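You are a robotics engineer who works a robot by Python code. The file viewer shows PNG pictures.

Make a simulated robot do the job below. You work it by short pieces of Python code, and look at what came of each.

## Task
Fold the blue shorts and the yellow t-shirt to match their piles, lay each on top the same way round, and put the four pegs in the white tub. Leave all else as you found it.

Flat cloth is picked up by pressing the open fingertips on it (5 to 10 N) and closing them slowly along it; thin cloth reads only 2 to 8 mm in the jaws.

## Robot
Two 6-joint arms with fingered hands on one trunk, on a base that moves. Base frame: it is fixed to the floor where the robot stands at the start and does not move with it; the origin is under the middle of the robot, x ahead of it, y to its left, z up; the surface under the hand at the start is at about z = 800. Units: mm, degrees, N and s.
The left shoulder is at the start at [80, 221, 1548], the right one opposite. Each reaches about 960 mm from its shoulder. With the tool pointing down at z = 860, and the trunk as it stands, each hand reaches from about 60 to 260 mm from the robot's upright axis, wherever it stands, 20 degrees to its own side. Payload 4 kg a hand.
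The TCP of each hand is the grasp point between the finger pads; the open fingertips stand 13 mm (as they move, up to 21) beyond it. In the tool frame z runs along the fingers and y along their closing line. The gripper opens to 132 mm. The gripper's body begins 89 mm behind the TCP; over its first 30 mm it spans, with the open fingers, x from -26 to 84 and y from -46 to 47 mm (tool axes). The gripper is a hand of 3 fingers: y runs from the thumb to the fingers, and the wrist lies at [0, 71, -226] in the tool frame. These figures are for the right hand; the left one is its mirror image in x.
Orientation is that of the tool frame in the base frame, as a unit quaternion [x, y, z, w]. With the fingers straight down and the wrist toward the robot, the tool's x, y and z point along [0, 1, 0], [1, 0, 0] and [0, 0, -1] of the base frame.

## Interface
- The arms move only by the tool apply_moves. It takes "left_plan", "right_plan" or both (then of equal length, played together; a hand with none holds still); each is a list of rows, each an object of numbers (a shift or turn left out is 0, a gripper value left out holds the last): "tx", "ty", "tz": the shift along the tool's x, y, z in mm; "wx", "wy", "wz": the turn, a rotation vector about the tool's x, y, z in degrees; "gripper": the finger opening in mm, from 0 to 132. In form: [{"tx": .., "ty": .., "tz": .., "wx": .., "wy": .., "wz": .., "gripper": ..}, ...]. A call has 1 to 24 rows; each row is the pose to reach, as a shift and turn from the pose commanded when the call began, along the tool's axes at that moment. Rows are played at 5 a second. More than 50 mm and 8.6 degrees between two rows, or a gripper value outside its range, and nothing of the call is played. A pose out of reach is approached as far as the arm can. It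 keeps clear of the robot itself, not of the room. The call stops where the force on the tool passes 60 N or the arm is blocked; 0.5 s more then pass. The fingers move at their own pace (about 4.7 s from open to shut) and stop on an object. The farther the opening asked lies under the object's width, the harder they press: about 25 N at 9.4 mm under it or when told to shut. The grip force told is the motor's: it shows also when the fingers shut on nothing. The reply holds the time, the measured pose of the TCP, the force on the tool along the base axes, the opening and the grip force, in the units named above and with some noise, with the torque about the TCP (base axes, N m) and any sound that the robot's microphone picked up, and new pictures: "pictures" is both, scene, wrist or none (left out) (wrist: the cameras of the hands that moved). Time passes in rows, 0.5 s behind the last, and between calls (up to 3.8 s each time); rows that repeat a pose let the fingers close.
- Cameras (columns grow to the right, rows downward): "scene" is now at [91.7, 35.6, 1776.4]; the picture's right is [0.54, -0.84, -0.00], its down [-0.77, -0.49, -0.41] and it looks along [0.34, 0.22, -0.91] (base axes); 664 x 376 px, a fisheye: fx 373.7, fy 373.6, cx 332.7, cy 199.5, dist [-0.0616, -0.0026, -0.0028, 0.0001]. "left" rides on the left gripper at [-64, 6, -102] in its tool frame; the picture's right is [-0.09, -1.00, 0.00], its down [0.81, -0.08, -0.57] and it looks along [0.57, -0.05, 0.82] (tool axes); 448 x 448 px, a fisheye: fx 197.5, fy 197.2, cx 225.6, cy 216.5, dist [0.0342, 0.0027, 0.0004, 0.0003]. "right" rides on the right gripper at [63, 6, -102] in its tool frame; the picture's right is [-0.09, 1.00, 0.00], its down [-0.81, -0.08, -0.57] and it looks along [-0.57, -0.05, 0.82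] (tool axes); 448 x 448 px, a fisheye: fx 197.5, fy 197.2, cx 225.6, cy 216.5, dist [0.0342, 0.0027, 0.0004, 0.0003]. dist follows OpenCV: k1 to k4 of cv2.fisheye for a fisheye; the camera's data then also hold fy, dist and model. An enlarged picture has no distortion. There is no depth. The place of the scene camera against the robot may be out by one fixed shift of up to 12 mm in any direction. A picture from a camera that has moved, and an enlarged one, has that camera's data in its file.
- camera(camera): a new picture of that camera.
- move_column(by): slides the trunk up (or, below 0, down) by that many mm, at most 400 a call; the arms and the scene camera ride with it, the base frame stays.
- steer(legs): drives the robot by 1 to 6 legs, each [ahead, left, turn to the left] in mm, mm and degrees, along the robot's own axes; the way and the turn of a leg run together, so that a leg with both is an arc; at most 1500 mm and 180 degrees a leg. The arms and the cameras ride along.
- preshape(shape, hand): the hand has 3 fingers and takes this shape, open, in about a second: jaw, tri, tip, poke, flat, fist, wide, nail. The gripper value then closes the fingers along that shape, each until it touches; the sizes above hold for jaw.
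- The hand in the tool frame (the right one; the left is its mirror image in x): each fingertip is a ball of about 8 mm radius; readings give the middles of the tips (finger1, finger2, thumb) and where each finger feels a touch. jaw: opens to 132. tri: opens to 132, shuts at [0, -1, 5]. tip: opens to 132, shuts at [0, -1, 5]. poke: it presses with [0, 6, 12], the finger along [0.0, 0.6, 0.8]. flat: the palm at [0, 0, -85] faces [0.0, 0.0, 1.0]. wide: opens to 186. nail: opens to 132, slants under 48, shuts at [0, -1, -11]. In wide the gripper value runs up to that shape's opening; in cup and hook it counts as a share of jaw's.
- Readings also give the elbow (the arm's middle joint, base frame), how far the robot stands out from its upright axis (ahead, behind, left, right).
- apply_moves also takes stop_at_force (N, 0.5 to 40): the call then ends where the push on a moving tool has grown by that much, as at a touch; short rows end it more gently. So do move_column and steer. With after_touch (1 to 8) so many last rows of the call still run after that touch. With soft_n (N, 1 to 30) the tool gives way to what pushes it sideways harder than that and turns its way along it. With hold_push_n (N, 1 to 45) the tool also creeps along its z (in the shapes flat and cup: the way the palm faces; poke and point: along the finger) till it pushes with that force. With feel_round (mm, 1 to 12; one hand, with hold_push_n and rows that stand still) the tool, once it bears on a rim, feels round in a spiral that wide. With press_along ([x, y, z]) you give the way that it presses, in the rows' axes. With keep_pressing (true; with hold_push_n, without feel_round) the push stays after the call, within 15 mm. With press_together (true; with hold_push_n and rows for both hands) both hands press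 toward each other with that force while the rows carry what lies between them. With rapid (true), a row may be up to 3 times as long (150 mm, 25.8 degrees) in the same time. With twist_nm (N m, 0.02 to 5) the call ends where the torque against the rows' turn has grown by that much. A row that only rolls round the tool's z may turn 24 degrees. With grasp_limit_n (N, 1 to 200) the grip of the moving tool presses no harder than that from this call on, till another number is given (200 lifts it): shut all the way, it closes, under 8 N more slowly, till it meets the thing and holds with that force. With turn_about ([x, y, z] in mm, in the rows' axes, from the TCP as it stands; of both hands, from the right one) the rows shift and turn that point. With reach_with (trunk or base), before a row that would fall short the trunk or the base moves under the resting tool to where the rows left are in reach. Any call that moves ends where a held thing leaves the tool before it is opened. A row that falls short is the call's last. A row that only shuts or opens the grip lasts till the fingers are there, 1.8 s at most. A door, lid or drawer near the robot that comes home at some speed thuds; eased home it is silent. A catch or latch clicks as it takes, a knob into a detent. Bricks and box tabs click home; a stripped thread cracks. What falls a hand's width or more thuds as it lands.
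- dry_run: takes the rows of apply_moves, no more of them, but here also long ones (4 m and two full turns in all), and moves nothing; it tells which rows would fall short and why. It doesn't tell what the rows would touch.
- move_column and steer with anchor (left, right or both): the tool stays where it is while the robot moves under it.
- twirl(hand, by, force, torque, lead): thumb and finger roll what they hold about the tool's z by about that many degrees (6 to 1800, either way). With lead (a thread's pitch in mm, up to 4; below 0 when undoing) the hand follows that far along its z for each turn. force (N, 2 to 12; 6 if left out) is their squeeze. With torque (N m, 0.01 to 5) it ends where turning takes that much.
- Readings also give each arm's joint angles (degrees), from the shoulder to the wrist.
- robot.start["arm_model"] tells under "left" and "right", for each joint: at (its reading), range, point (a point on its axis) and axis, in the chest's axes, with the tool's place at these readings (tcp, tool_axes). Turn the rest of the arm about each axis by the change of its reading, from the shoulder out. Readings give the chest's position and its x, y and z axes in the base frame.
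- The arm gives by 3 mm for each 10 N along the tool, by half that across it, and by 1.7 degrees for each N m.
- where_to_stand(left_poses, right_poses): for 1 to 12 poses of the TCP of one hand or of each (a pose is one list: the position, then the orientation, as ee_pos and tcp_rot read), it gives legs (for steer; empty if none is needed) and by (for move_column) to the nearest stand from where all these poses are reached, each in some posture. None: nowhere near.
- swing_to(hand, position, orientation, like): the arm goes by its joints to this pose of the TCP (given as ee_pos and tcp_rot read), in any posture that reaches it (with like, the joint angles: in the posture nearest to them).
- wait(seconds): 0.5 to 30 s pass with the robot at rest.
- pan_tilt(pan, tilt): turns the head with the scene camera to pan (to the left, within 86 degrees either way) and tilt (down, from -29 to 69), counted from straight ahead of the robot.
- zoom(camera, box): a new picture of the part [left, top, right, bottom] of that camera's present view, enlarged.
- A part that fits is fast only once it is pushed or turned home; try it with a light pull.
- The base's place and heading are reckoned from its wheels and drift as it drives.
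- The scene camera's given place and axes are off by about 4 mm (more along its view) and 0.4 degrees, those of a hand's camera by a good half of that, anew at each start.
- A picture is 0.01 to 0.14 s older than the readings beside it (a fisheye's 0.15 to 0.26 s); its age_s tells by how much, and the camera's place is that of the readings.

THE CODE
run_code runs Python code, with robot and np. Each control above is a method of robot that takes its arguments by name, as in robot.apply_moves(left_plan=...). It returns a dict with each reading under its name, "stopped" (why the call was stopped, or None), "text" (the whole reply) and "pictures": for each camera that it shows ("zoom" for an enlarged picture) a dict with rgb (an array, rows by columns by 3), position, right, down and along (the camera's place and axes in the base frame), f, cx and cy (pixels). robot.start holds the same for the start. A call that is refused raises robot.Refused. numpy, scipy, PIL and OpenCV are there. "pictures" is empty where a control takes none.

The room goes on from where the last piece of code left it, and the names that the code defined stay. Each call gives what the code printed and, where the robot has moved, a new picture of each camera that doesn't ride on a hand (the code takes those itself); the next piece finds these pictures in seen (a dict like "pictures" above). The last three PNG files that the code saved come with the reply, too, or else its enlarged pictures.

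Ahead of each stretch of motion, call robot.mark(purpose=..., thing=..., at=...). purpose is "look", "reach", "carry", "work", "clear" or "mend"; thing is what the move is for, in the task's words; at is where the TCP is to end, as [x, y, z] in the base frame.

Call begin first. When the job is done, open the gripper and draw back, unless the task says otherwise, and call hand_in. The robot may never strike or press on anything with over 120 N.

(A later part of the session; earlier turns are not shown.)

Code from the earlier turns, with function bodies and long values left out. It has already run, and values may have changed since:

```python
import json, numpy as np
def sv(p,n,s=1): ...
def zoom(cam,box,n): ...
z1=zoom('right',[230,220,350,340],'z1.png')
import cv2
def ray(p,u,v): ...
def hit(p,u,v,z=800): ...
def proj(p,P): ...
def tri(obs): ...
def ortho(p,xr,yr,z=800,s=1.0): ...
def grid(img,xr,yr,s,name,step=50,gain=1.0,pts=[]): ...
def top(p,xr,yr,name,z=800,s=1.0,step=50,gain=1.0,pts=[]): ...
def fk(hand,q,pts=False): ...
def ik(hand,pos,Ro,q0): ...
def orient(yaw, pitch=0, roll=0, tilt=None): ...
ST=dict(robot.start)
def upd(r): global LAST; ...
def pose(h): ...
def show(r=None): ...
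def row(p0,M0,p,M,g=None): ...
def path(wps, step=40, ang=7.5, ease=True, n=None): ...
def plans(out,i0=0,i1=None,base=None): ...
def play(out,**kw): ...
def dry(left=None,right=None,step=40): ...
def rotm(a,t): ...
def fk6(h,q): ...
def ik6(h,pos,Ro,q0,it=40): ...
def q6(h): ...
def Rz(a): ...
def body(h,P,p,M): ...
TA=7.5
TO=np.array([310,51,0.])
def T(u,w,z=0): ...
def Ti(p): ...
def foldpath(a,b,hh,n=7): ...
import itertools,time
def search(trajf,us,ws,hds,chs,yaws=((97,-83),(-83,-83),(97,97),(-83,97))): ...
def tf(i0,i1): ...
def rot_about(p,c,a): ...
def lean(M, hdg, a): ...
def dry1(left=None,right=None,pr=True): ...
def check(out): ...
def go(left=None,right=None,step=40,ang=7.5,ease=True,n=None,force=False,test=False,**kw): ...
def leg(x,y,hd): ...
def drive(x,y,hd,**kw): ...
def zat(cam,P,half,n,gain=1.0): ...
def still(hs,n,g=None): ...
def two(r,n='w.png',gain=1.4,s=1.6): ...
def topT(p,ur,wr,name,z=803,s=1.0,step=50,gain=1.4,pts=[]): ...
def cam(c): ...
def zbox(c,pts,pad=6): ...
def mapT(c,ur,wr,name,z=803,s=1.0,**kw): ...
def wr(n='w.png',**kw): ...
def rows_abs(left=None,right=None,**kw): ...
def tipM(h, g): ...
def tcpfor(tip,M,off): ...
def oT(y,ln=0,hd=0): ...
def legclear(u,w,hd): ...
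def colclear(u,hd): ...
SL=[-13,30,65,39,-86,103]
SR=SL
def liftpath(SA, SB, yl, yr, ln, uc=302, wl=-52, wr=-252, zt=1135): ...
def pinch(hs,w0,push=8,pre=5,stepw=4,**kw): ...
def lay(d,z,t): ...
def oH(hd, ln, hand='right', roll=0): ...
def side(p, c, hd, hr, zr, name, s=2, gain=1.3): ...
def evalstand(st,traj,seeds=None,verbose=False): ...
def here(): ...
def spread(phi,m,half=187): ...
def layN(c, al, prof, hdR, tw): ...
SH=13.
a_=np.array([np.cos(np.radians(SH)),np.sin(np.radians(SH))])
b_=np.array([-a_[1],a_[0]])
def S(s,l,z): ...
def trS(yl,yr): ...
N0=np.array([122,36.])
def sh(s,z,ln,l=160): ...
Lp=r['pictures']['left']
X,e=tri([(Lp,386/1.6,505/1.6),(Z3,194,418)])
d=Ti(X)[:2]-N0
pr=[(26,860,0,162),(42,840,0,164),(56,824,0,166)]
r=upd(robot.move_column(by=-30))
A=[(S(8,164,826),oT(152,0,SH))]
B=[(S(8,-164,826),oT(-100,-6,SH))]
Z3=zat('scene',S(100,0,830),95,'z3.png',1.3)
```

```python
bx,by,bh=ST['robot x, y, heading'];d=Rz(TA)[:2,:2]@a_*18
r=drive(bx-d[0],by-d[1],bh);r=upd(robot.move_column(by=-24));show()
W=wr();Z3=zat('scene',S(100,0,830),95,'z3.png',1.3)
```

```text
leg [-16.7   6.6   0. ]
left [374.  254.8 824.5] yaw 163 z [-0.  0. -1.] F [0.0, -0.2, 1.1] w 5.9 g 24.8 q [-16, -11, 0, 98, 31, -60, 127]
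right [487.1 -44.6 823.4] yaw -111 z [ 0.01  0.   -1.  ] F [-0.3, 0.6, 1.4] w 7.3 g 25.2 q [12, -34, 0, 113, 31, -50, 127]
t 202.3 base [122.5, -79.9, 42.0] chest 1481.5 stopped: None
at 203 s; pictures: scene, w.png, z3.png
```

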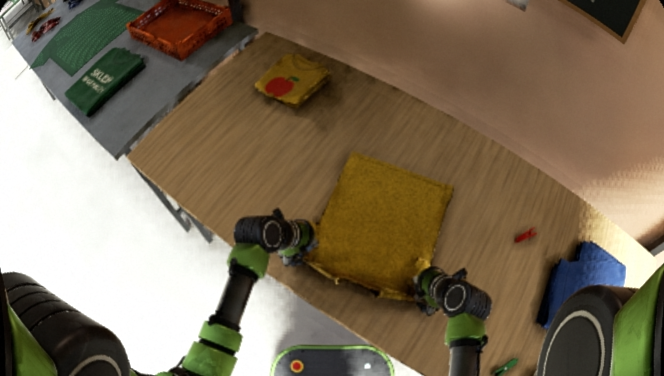

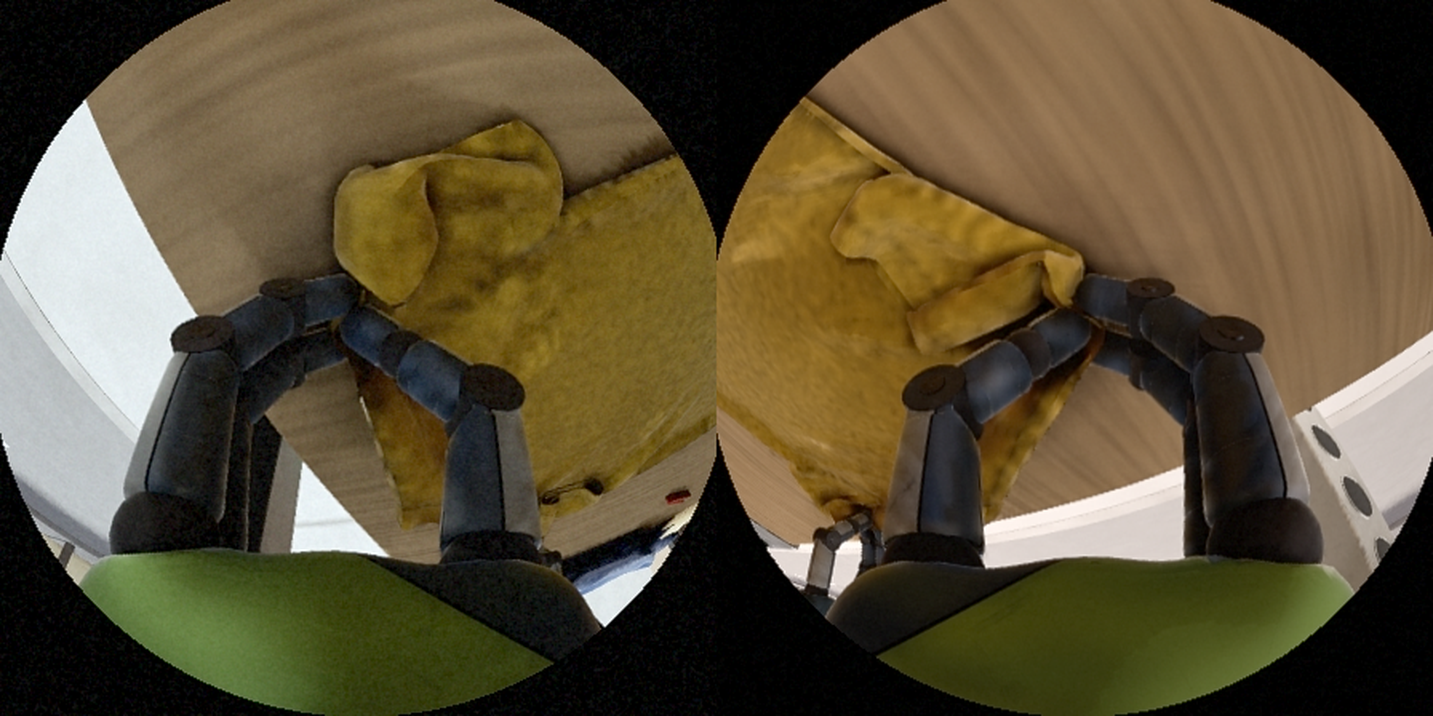

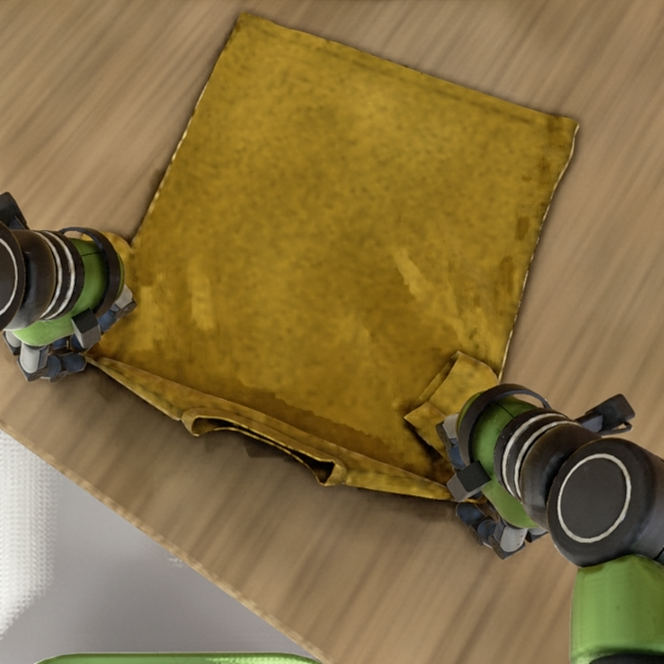

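```python
pl,Ml=pose('left');pr_,Mr=pose('right');robot.mark(purpose='clear',thing='yellow t-shirt',at=list(pl+[0,0,90]))
seq=[(0,13),(0,19),(2,25),(8,31),(22,34),(45,34),(70,34)]
r=rows_abs(left=[(pl+[0,0,z],Ml,g) for z,g in seq],right=[(pr_+[0,0,z],Mr,g) for z,g in seq],pictures='wrist');show();two(r)
Z3=zat('scene',S(100,0,830),100,'z3.png',1.3)
```

```text
Traceback (most recent call last):
  File "code100", line 4, in <module>
    r=rows_abs(left=[(pl+[0,0,z],Ml,g) for z,g in seq],right=[(pr_+[0,0,z],Mr,g) for z,g in seq],pictures='wrist');show();two(r)
  File "code31", line 8, in rows_abs
    if not ok: raise Exception(t)
               ^^^^^^^^^^^^^^^^^^
Exception: right hand would fall short: row 7 (row 7: the arm would meet the robot's body; short by 22.0 mm and 0.0 degrees; the last pose is in reach with the trunk moved by 50.0 mm; with reach_with the robot looks for a place from which the rows are in reach)
at 203 s; pictures: scene
```

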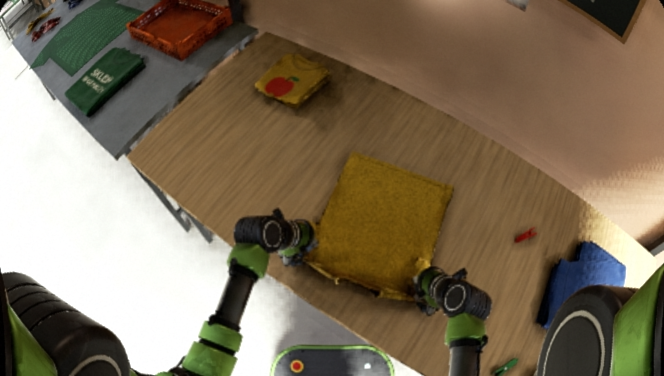

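```python
seq=[(0,13),(0,19),(2,25),(8,31),(22,34),(42,34)]
fa=Rz(TA)@np.r_[a_,0];fb=Rz(TA)@np.r_[b_,0]
A=[(pl+[0,0,z],Ml,g) for z,g in seq]+[(pl+[0,0,z]+fb*d+fa*d*.2,Rz(-d*.2)@Ml,34) for z,d in((62,12),(80,35),(95,65),(105,95),(110,115))]
B=[(pr_+[0,0,z],Mr,g) for z,g in seq]+[(pr_+[0,0,z]+fa*d-fb*d*.25,Rz(d*.12)@Mr,34) for z,d in((58,22),(72,58),(85,100),(95,142),(100,170))]
r=rows_abs(left=A,right=B,pictures='wrist');show();two(r)
Zs=mapT('scene',(20,600),(-230,370),'t.png',z=805,s=1.6,gain=1.3)
```

```text
Traceback (most recent call last):
  File "code101", line 6, in <module>
    r=rows_abs(left=A,right=B,pictures='wrist');show();two(r)
  File "code31", line 8, in rows_abs
    if not ok: raise Exception(t)
               ^^^^^^^^^^^^^^^^^^
Exception: right hand would fall short: row 7, 8, 9, 10, 11 (row 7: the arm would meet the robot's body; short by 28.0 mm and 3.0 degrees; another posture of the arm reaches the last pose; with reach_with the robot looks for a place from which the rows are in reach)
at 203 s; pictures: scene
```

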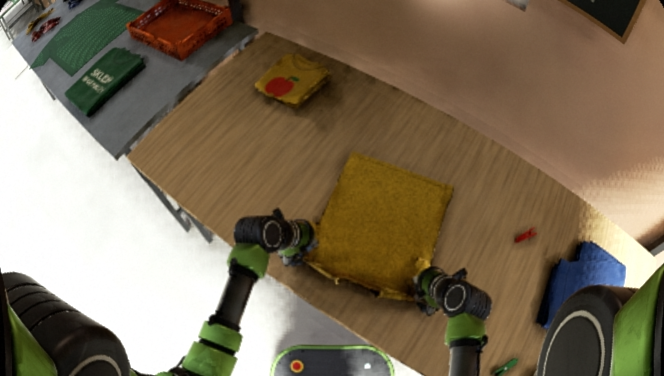

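```python
fw=Rz(ST['robot x, y, heading'][2]+8)@np.array([1,0,0.])
B=[(pr_+[0,0,z],Mr,g) for z,g in seq[:5]]+[(pr_+[0,0,z]+fw*d+fa*e,Mr,34) for z,d,e in((42,4,0),(60,25,0),(74,58,0),(86,75,25),(95,78,65),(100,78,100))]
r=rows_abs(left=A,right=B,pictures='wrist');show();two(r)
Zs=mapT('scene',(20,600),(-230,370),'t.png',z=805,s=1.6,gain=1.3)
```

```text
left [356.2 370.9 933.9] yaw 140 z [ 0.  0. -1.] F [0.1, 0.0, 0.1] w 33.3 g 0.0 q [4, 1, 0, 104, 40, -99, 102]
right [631.   50.5 922.8] yaw -111 z [ 0.01  0.   -1.  ] F [-0.9, -0.4, 0.3] w 32.7 g 0.0 q [10, -8, 0, 112, 24, -71, 141]
t 207.2 base [122.5, -79.9, 42.0] chest 1481.5 stopped: None
   left joints allow a turn about the tool's z of [20.0, -70.0]
   right joints allow a turn about the tool's z of [20.0, -70.0]
at 207 s; pictures: scene, w.png, t.png
```

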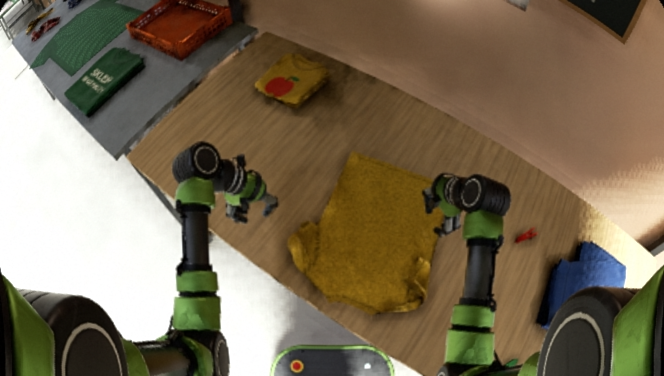

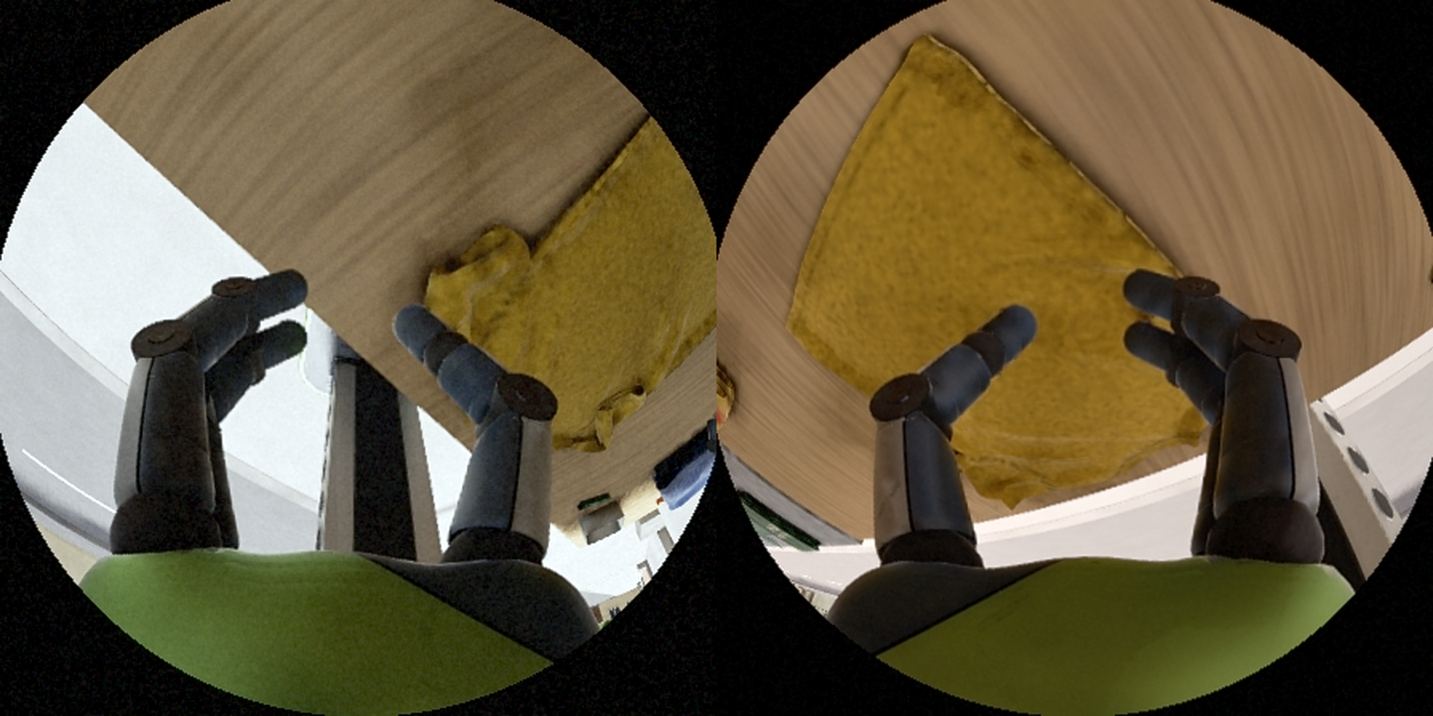

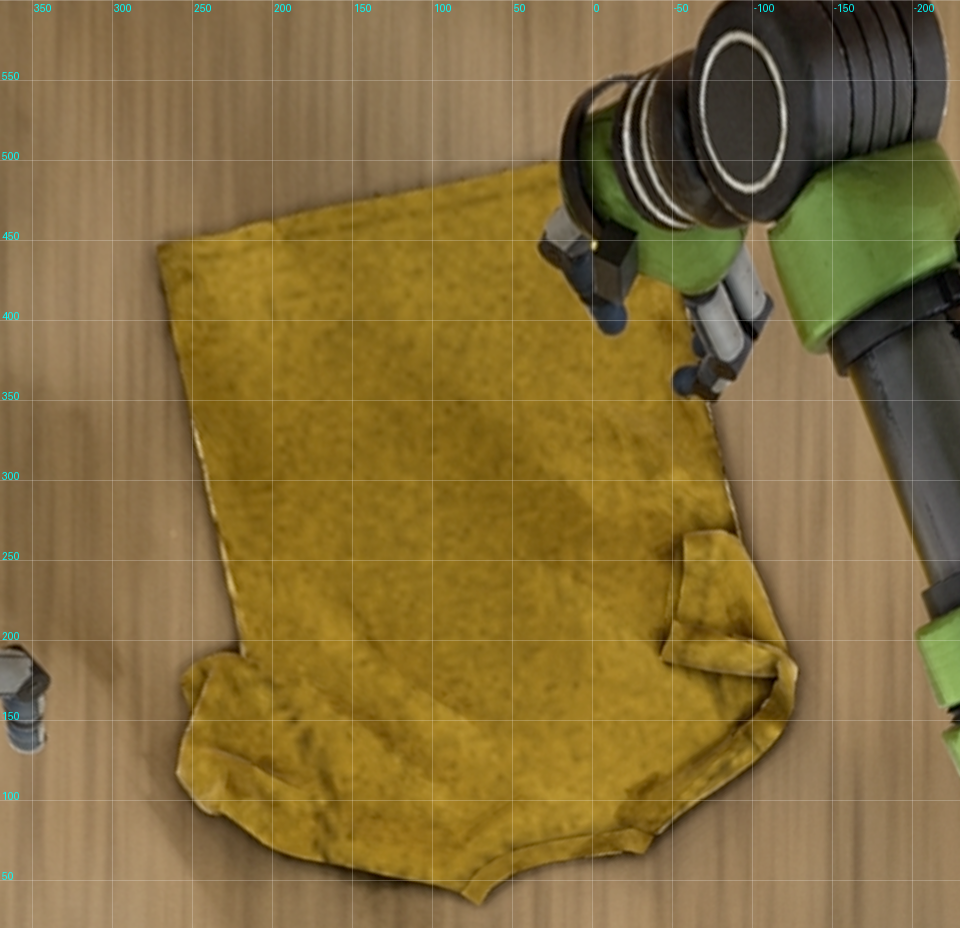

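```python
W=r['pictures'];ZY2=zbox('scene',[T(u,w,840) for u in(450,710) for w in(480,720)])
sv(ZY2,'z1.png')
ZY0=z1 if False else None
topT(ZY2,(430,730),(470,770),'t2.png',z=835,s=3,gain=1.4)
print('hem corner 1 by right cam',Ti(hit(W['right'],(928-717)/1.6,34/1.6,804))[:2].round(),'corner 2',Ti(hit(W['right'],(787-717)/1.6,326/1.6,804))[:2].round())
N0=np.array([46,14.])
def tr1():
    return {'left':[(S(155,-118,818),oT(95)),(S(155,-60,880),oT(100)),(S(158,35,828),oT(103,25,SH-90))],'right':[(S(420,-143,815),oT(-77)),(S(420,-95,875),oT(-77)),(S(420,-40,826),oT(-77,25,SH-90))]}
def tr2():
    return {'left':[(S(120,205,815),oT(103)),(S(125,100,930),oT(103)),(S(130,-20,832),oT(103,25,SH+90))],'right':[(S(420,143,815),oT(-77)),(S(420,95,875),oT(-77)),(S(420,40,826),oT(-77,25,SH+90))]}
out=[]
for u,w,hd in itertools.product((-240,-200,-150,-100),(-330,-260,-190,-120,-50),(15,25,35,45)):
    if colclear(u,hd)<40:continue
    s=T(u,w);e=[evalstand((s[0],s[1],hd+TA,1481),t,seeds={'left':SL,'right':SR}) for t in(tr1(),tr2())]
    sc=[min(x[1],x[2],x[3]*5) if x[0]<5 else -99 for x in e];out.append((min(sc),sc,u,w,hd,e))
out.sort(key=lambda x:-x[0])
for x in out[:8]:print(x)
out.sort(key=lambda x:-x[1][0])
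for x in out[:5]:print(x)
```

```text
hem corner 1 by right cam [504. -49.] corner 2 [441. 257.]
(40, [42, 40], -100, -120, 35, [(0.3, 94, 42, 19), (0.4, 56, 55, 8)])
(32, [45, 32], -100, -50, 25, [(0.2, 77, 45, 26), (0.4, 32, 42, 17)])
(25, [25, 38], -100, -120, 45, [(0.3, 81, 25, 20), (0.5, 43, 38, 8)])
(19, [27, 19], -100, -50, 35, [(0.4, 60, 27, 23), (0.5, 19, 39, 16)])
(14, [14, 19], -150, -120, 45, [(0.3, 78, 14, 23), (0.5, 33, 19, 10)])
(14, [14, 14], -150, -50, 35, [(0.3, 59, 14, 24), (0.4, 14, 20, 16)])
(2, [10, 2], -100, -50, 45, [(0.4, 39, 10, 20), (0.3, 2, 23, 15)])
(-1, [12, -1], -200, -50, 45, [(0.5, 45, 12, 22), (0.4, 0, -1, 17)])
(-99, [58, -99], -100, -120, 25, [(0.2, 106, 58, 18), (23.9, 158, 58, -8)])
(-99, [50, -99], -100, -190, 35, [(0.3, 122, 50, 11), (36.9, 159, 72, 6)])
(-99, [49, -99], -100, -50, 15, [(0.4, 87, 49, 28), (25.9, 171, 2, 5)])
(32, [45, 32], -100, -50, 25, [(0.2, 77, 45, 26), (0.4, 32, 42, 17)])
(40, [42, 40], -100, -120, 35, [(0.3, 94, 42, 19), (0.4, 56, 55, 8)])
at 207 s; pictures: z1.png, t2.png
```

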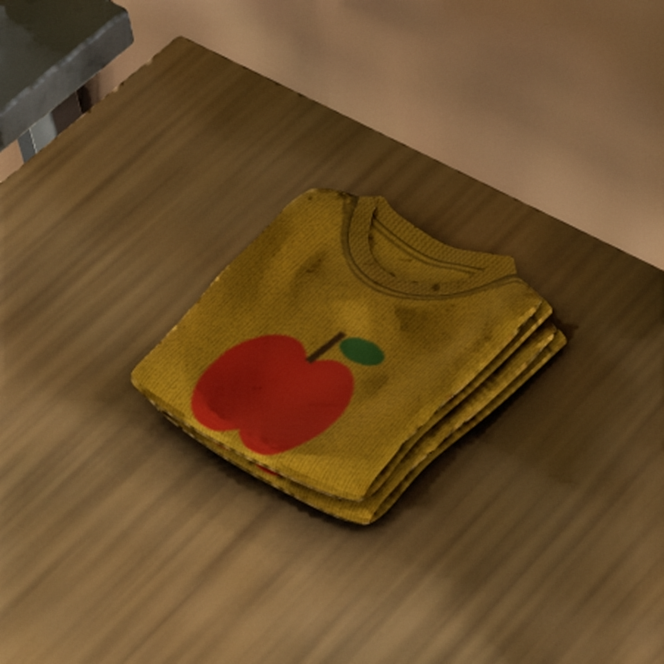

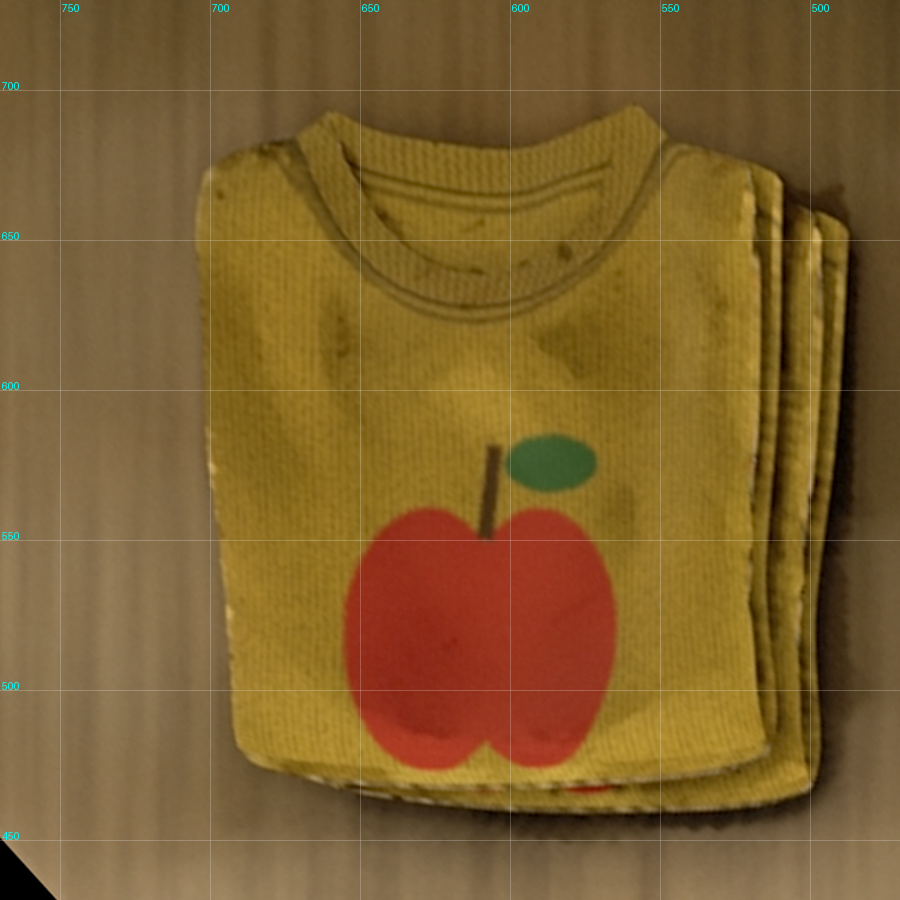

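```python
N0=np.array([44,11.])
robot.mark(purpose='reach',thing='yellow t-shirt',at=list(S(155,-118,865)))
s=T(-100,-120);r=drive(s[0],s[1],35+TA)
A=[(S(120,60,925),oT(115),34),(S(158,-112,868),oT(96),34)];B=[(S(410,-150,905),oT(-95),34),(S(420,-143,862),oT(-77),34)]
r=go(left=A,right=B,step=38,pictures='wrist');show();two(r);W=r['pictures']
def topS(p,sr,lr,name,z=804,s=2.0,step=50,gain=1.4,pts=[]):
    us=np.arange(sr[1],sr[0],-1/s);ws=np.arange(lr[1],lr[0],-1/s)
    U,Wd=np.meshgrid(us,ws,indexing='ij');q=N0+U[...,None]*a_+Wd[...,None]*b_
    P=np.concatenate([q,np.zeros_like(U)[...,None]],-1)@Rz(TA).T+TO+[0,0,z]
    uv=proj(p,P).astype(np.float32);img=cv2.remap(p['rgb'],uv[...,0],uv[...,1],cv2.INTER_CUBIC)
    grid(img,sr,lr,s,name,step,gain,pts);return img
def Si(p): d=Ti(p)[:2]-N0;return np.array([d@a_,d@b_])
def mapS(c,sr,lr,name,z=804,s=2.0,**kw):
    zp=zbox(c,[S(u,w,z) for u in np.linspace(*sr,3) for w in np.linspace(*lr,3)]);topS(zp,sr,lr,name,z,s,**kw);return zp
topS(W['left'],(-10,290),(-220,80),'t.png',z=807,s=3,pts=[Si(pose('left')[0])])
topS(W['right'],(300,500),(-250,50),'t2.png',z=805,s=3,pts=[Si(pose('right')[0])])
```

```text
leg [ 76.2 -70.8   0.5]
left [540.2  18.1 867.7] yaw 104 z [ 0.  0. -1.] F [-0.5, 0.4, 0.3] w 33.3 g 0.0 q [-50, 1, 0, 93, 38, -80, 109]
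right [796.6  80.3 861.5] yaw -70 z [-0. -0. -1.] F [0.4, 0.0, 0.7] w 32.7 g 0.0 q [15, 8, 0, 84, 40, -87, 97]
t 213.0 base [227.9, -79.1, 42.3] chest 1481.5 stopped: None
   left joints allow a turn about the tool's z of [60.0, -50.0]
   right joints allow a turn about the tool's z of [60.0, -50.0]
at 213 s; pictures: scene, w.png, t.png, t2.png
```

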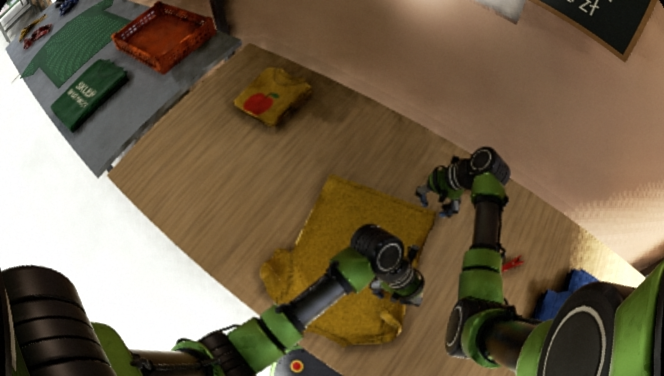

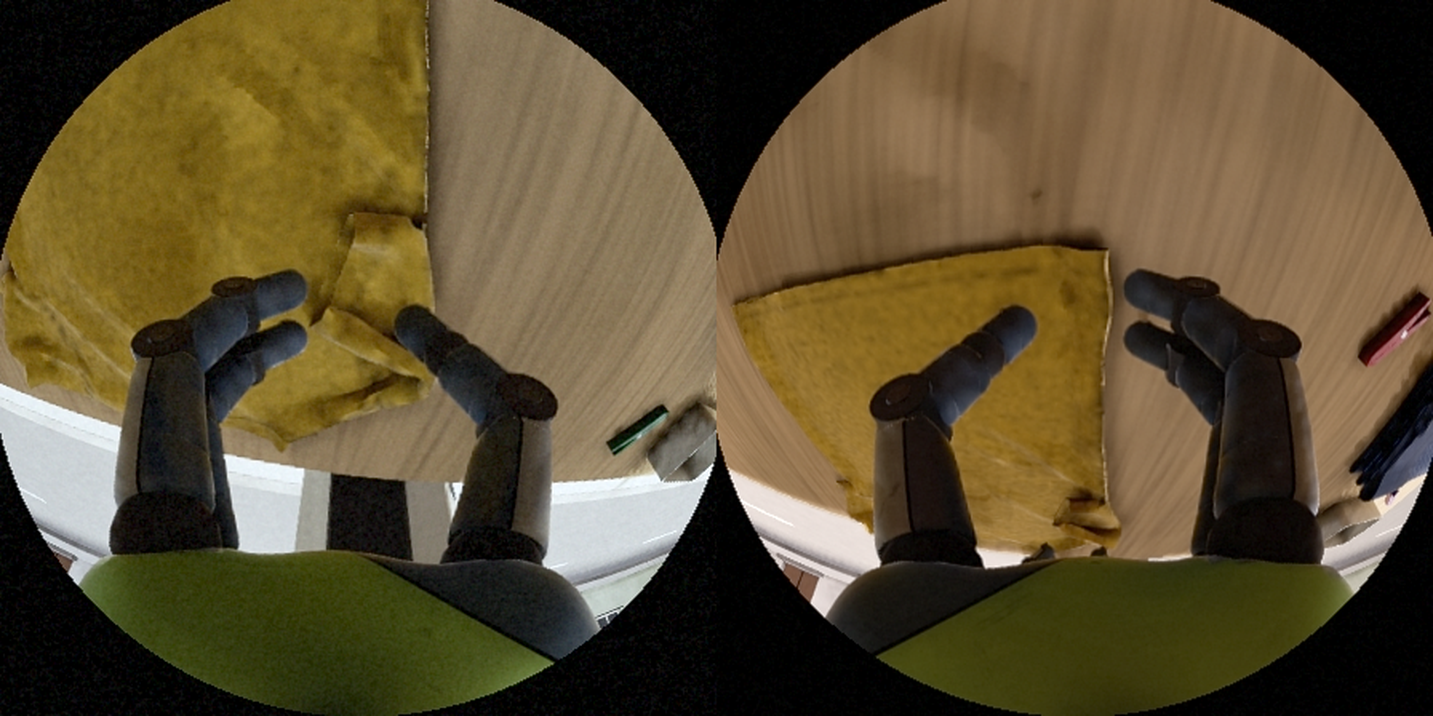

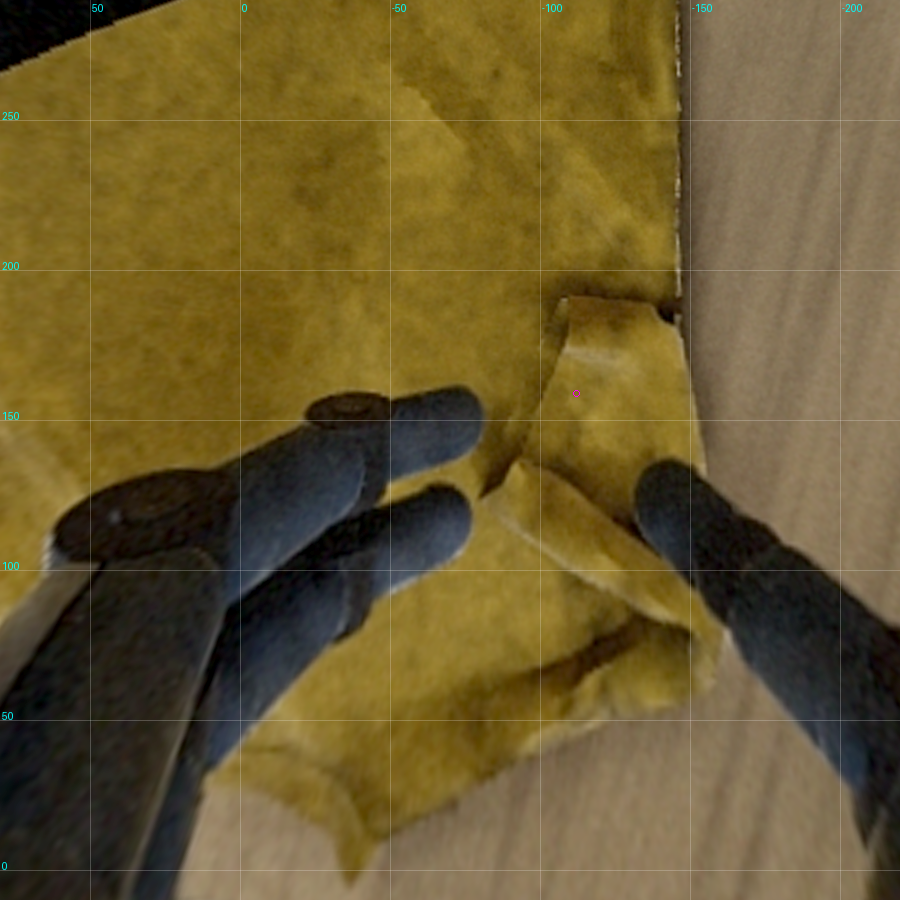

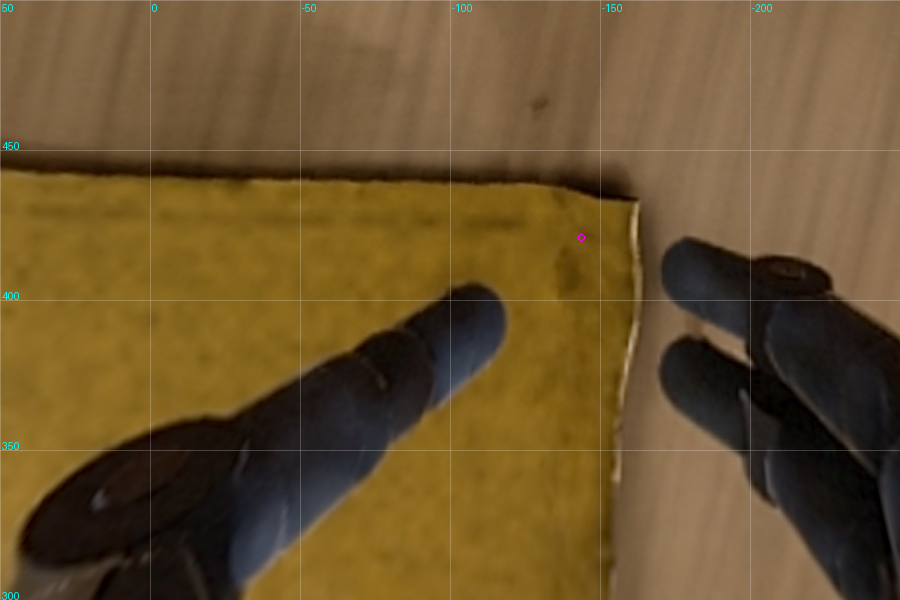

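```python
gl=S(160,-115,818.5);gr=S(416,-149,815.0);ML=oT(88);MR=oT(-77)
r=go(left=[(gl+[0,0,12],ML,27),(gl,ML,27)],right=[(gr+[0,0,12],MR,34),(gr,MR,34)],step=14);show()
robot.mark(purpose='work',thing='yellow t-shirt',at=list(gl))
pl,_=pose('left');pr_,_=pose('right');dl=float(pl[2]-gl[2]);dr=float(pr_[2]-gr[2])
r=upd(robot.apply_moves(left_plan=[{'tz':dl,'gripper':float(g)} for g in(27,27,23,19,15,11,5,0,0,0)],right_plan=[{'tz':dr+.5,'gripper':float(g)} for g in(30,26,22,18,14,10,5,0,0,0)],pictures='wrist'));show();two(r)
Z1=zat('left',gl,70,'z1.png',1.4);Z2=zat('right',gr,70,'z2.png',1.4)
```

```text
left [541.8  15.9 818.4] yaw 96 z [-0. -0. -1.] F [0.1, 0.5, 0.8] w 28.1 g 0.1 q [-50, 4, 0, 82, 40, -78, 97]
right [794.6  73.9 815.8] yaw -69 z [ 0.  0. -1.] F [0.4, -0.1, 3.0] w 33.0 g 0.0 q [16, 8, 0, 76, 40, -81, 90]
t 214.6 base [227.9, -79.1, 42.3] chest 1481.6 stopped: None
   left joints allow a turn about the tool's z of [70.0, -60.0]
   right joints allow a turn about the tool's z of [70.0, -80.0]
left [541.8  15.9 818.3] yaw 96 z [-0. -0. -1.] F [0.4, 0.8, 0.5] w 6.9 g 25.1 q [-50, 4, 0, 82, 40, -78, 97]
right [794.4  73.8 813.7] yaw -69 z [ 0.  0. -1.] F [0.4, -0.2, 1.7] w 7.3 g 25.3 q [16, 8, 0, 75, 40, -81, 90]
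t 217.2 base [227.9, -79.1, 42.3] chest 1481.5 stopped: None
   left_mean force [0.23, 0.45, 0.75]
   right_mean force [0.36, 0.08, 1.83]
   left joints allow a turn about the tool's z of [70.0, -60.0]
   right joints allow a turn about the tool's z of [70.0, -80.0]
at 217 s; pictures: scene, w.png, z1.png, z2.png
```

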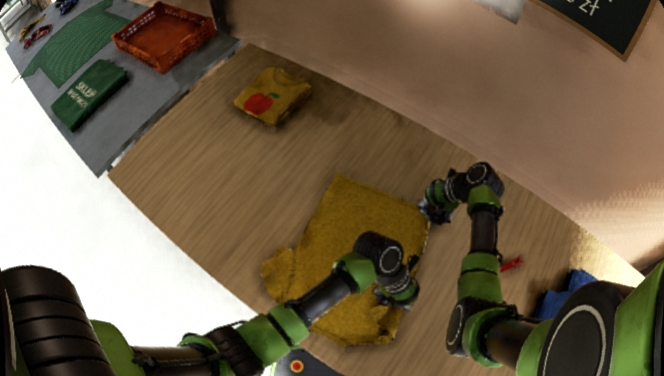

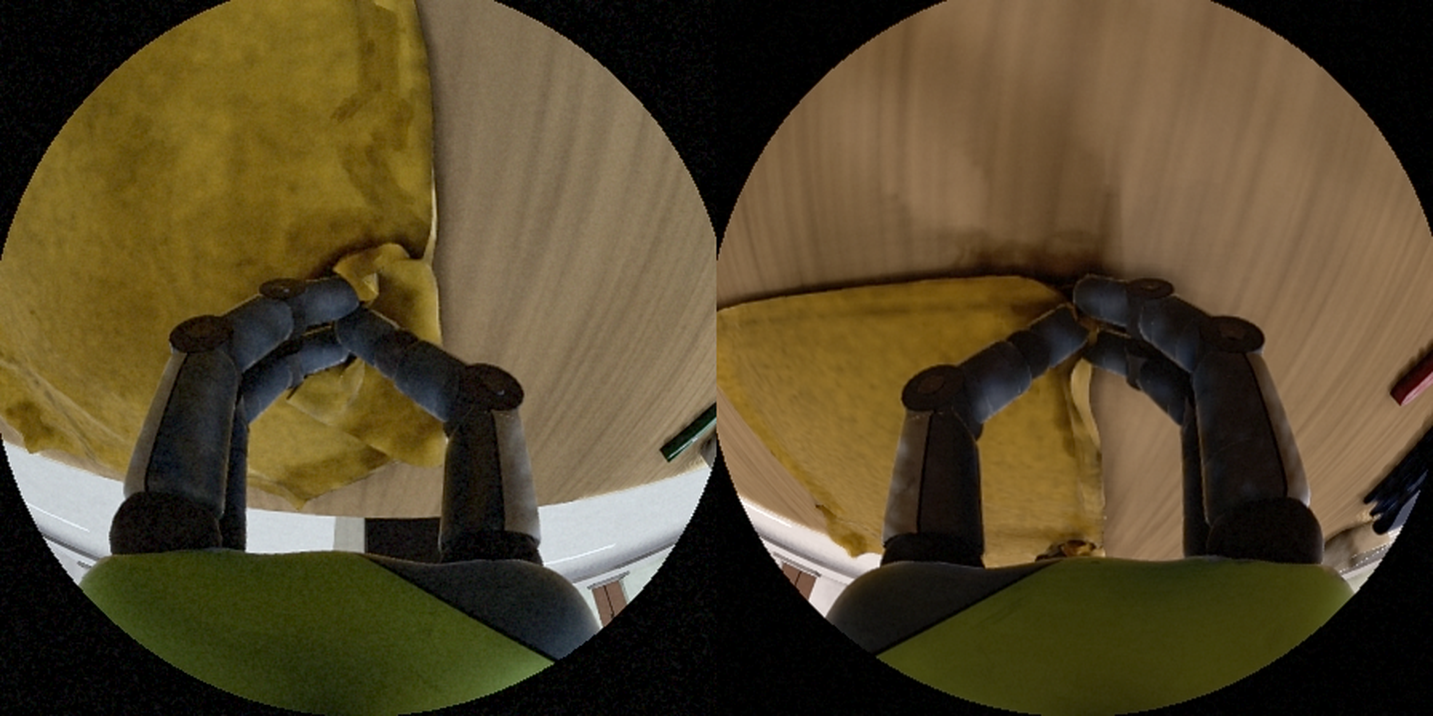

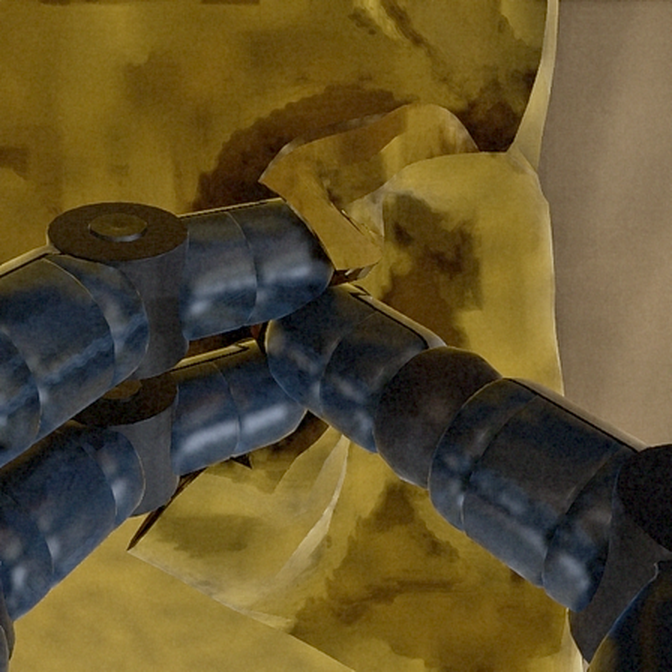

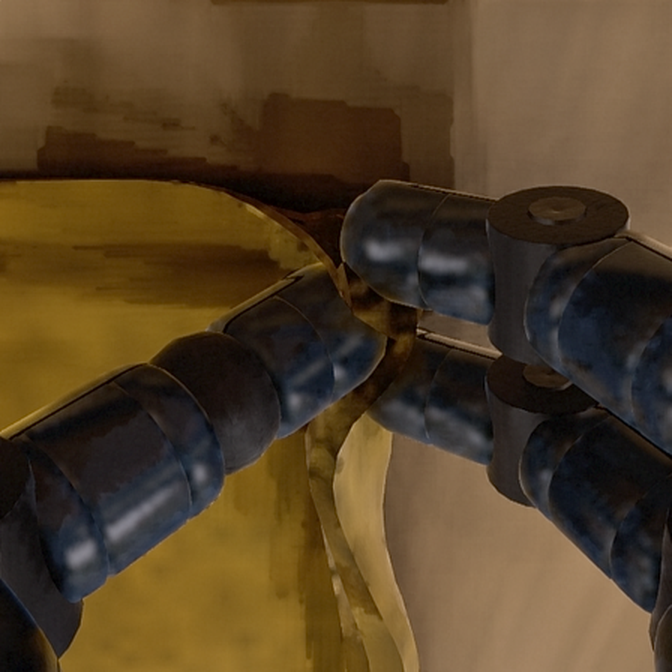

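```python
robot.mark(purpose='work',thing='yellow t-shirt',at=list(S(160,25,828)))
A=[(S(160,-110,845),ML),(S(160,-65,900),oT(97))];B=[(S(416,-142,828),MR),(S(416,-105,866),MR)]
r=go(left=A,right=B,step=16,pictures='wrist');show();two(r);W=r['pictures']
Zs=mapS('scene',(-30,480),(-220,260),'t.png',s=1.8)
topS(W['right'],(300,500),(-200,180),'t2.png',z=804,s=2.5,pts=[Si(pose('right')[0])])
```

```text
left [524.9  62.9 900.2] yaw 104 z [ 0.  0. -1.] F [0.1, 0.4, -0.1] w 5.6 g 24.7 q [-44, -2, 0, 102, 38, -88, 108]
right [778.4 115.1 866.1] yaw -69 z [ 0.  0. -1.] F [-0.1, 1.0, -0.4] w 7.3 g 24.5 q [10, 8, 0, 84, 39, -84, 100]
t 219.5 base [227.9, -79.1, 42.3] chest 1481.5 stopped: None
   left joints allow a turn about the tool's z of [40.0, -50.0]
   right joints allow a turn about the tool's z of [60.0, -60.0]
at 220 s; pictures: scene, w.png, t.png, t2.png
```

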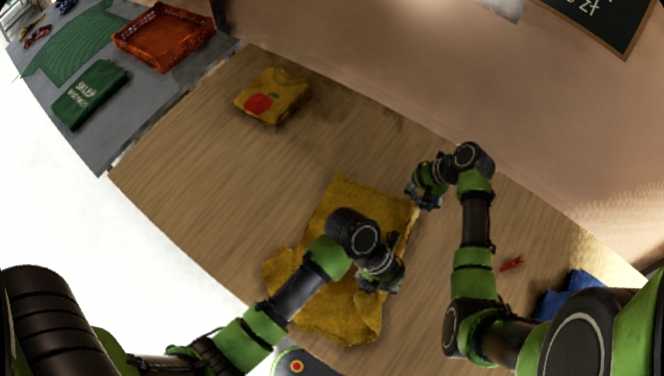

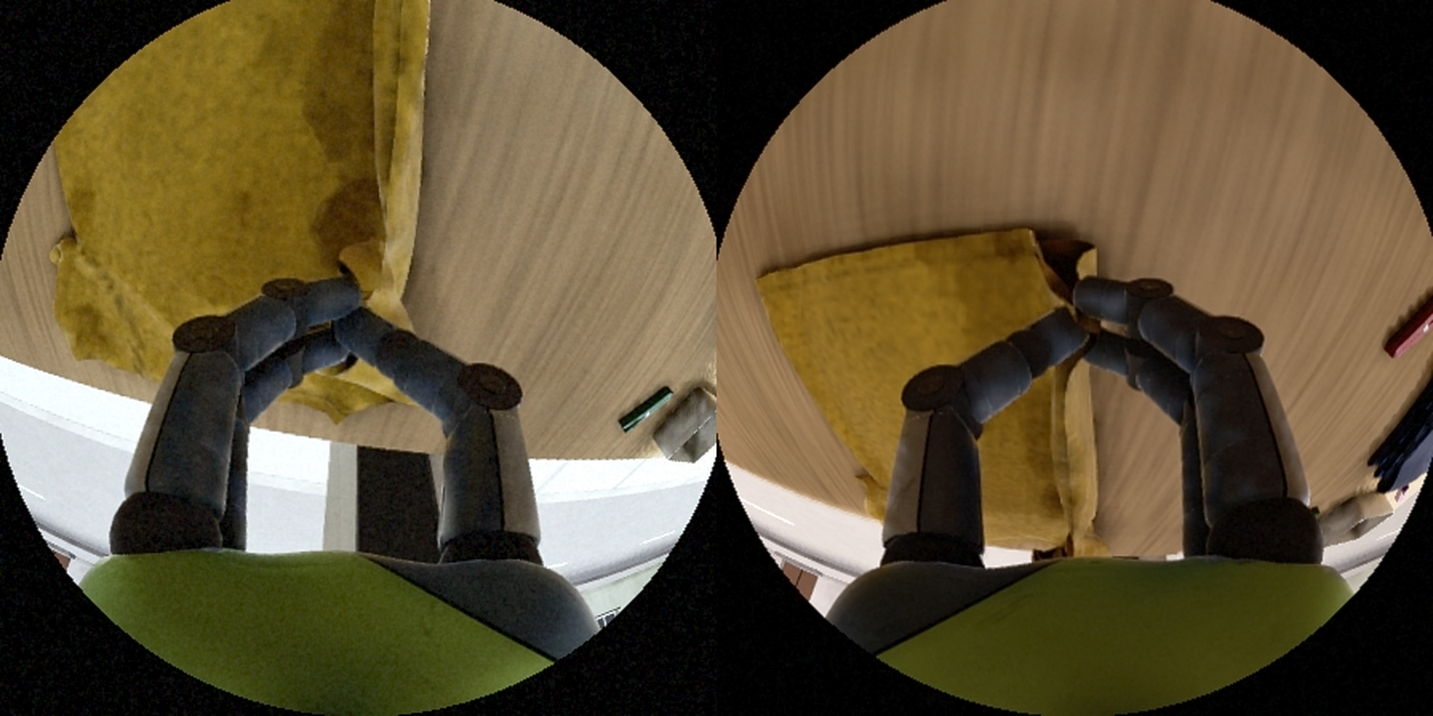

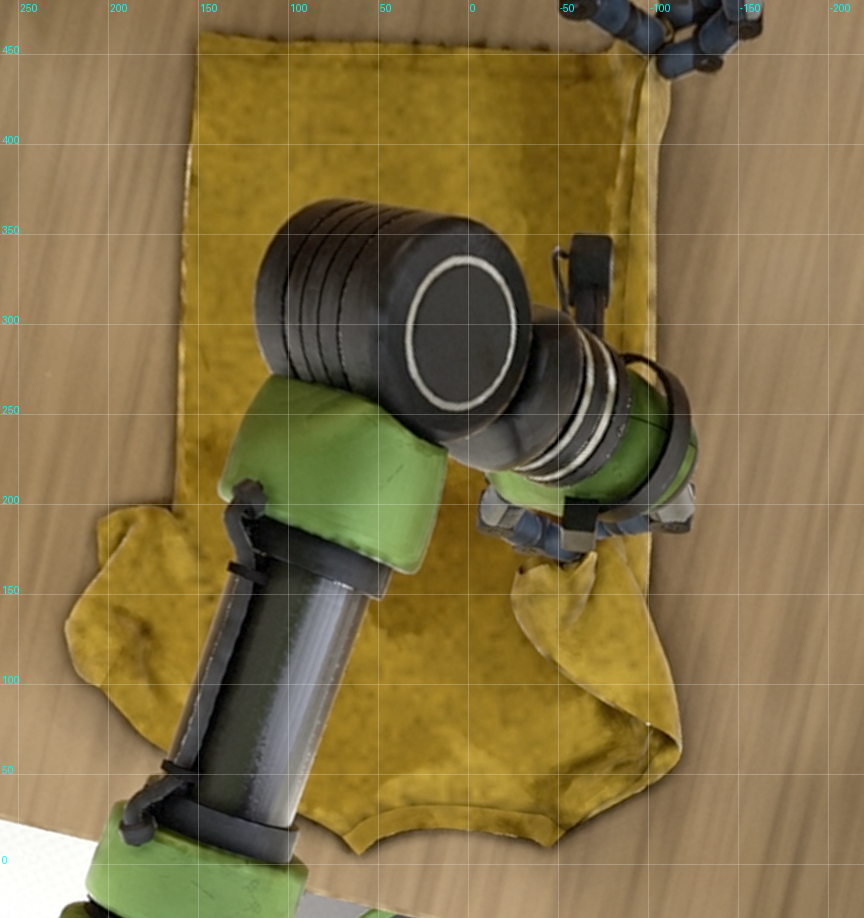

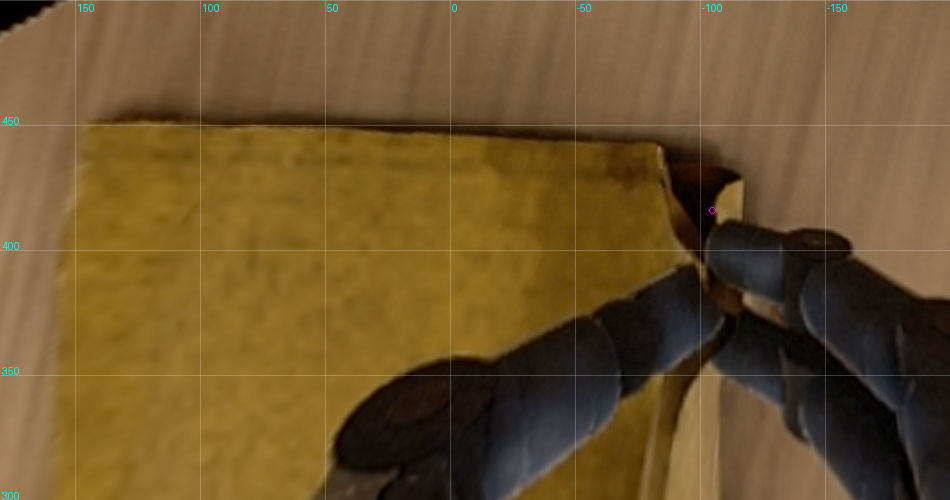

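```python
A=[(S(160,-15,872),oT(108,12,SH-90)),(S(162,20,832),oT(118,25,SH-90))];B=[(S(416,-72,852),oT(-77,12,SH-90)),(S(416,-50,826),oT(-77,25,SH-90))]
r=go(left=A,right=B,step=14,pictures='wrist');show();two(r);W=r['pictures']
Zs=mapS('scene',(-30,480),(-220,260),'t.png',s=1.8)
```

```text
left [496.2 142.8 832.2] yaw 127 z [ 0.15 -0.4  -0.91] F [0.4, 0.7, 1.2] w 5.3 g 25.2 q [-16, -8, 0, 88, 65, -82, 90]
right [759.3 166.5 825.9] yaw -70 z [ 0.15 -0.4  -0.91] F [-0.7, -1.4, 1.5] w 7.3 g 25.3 q [-8, 19, 0, 64, 13, -76, 118]
t 222.3 base [227.9, -79.1, 42.3] chest 1481.5 stopped: None
   left joints allow a turn about the tool's z of [60.0, -60.0]
   right joints allow a turn about the tool's z of [40.0, -60.0]
at 222 s; pictures: scene, w.png, t.png
```

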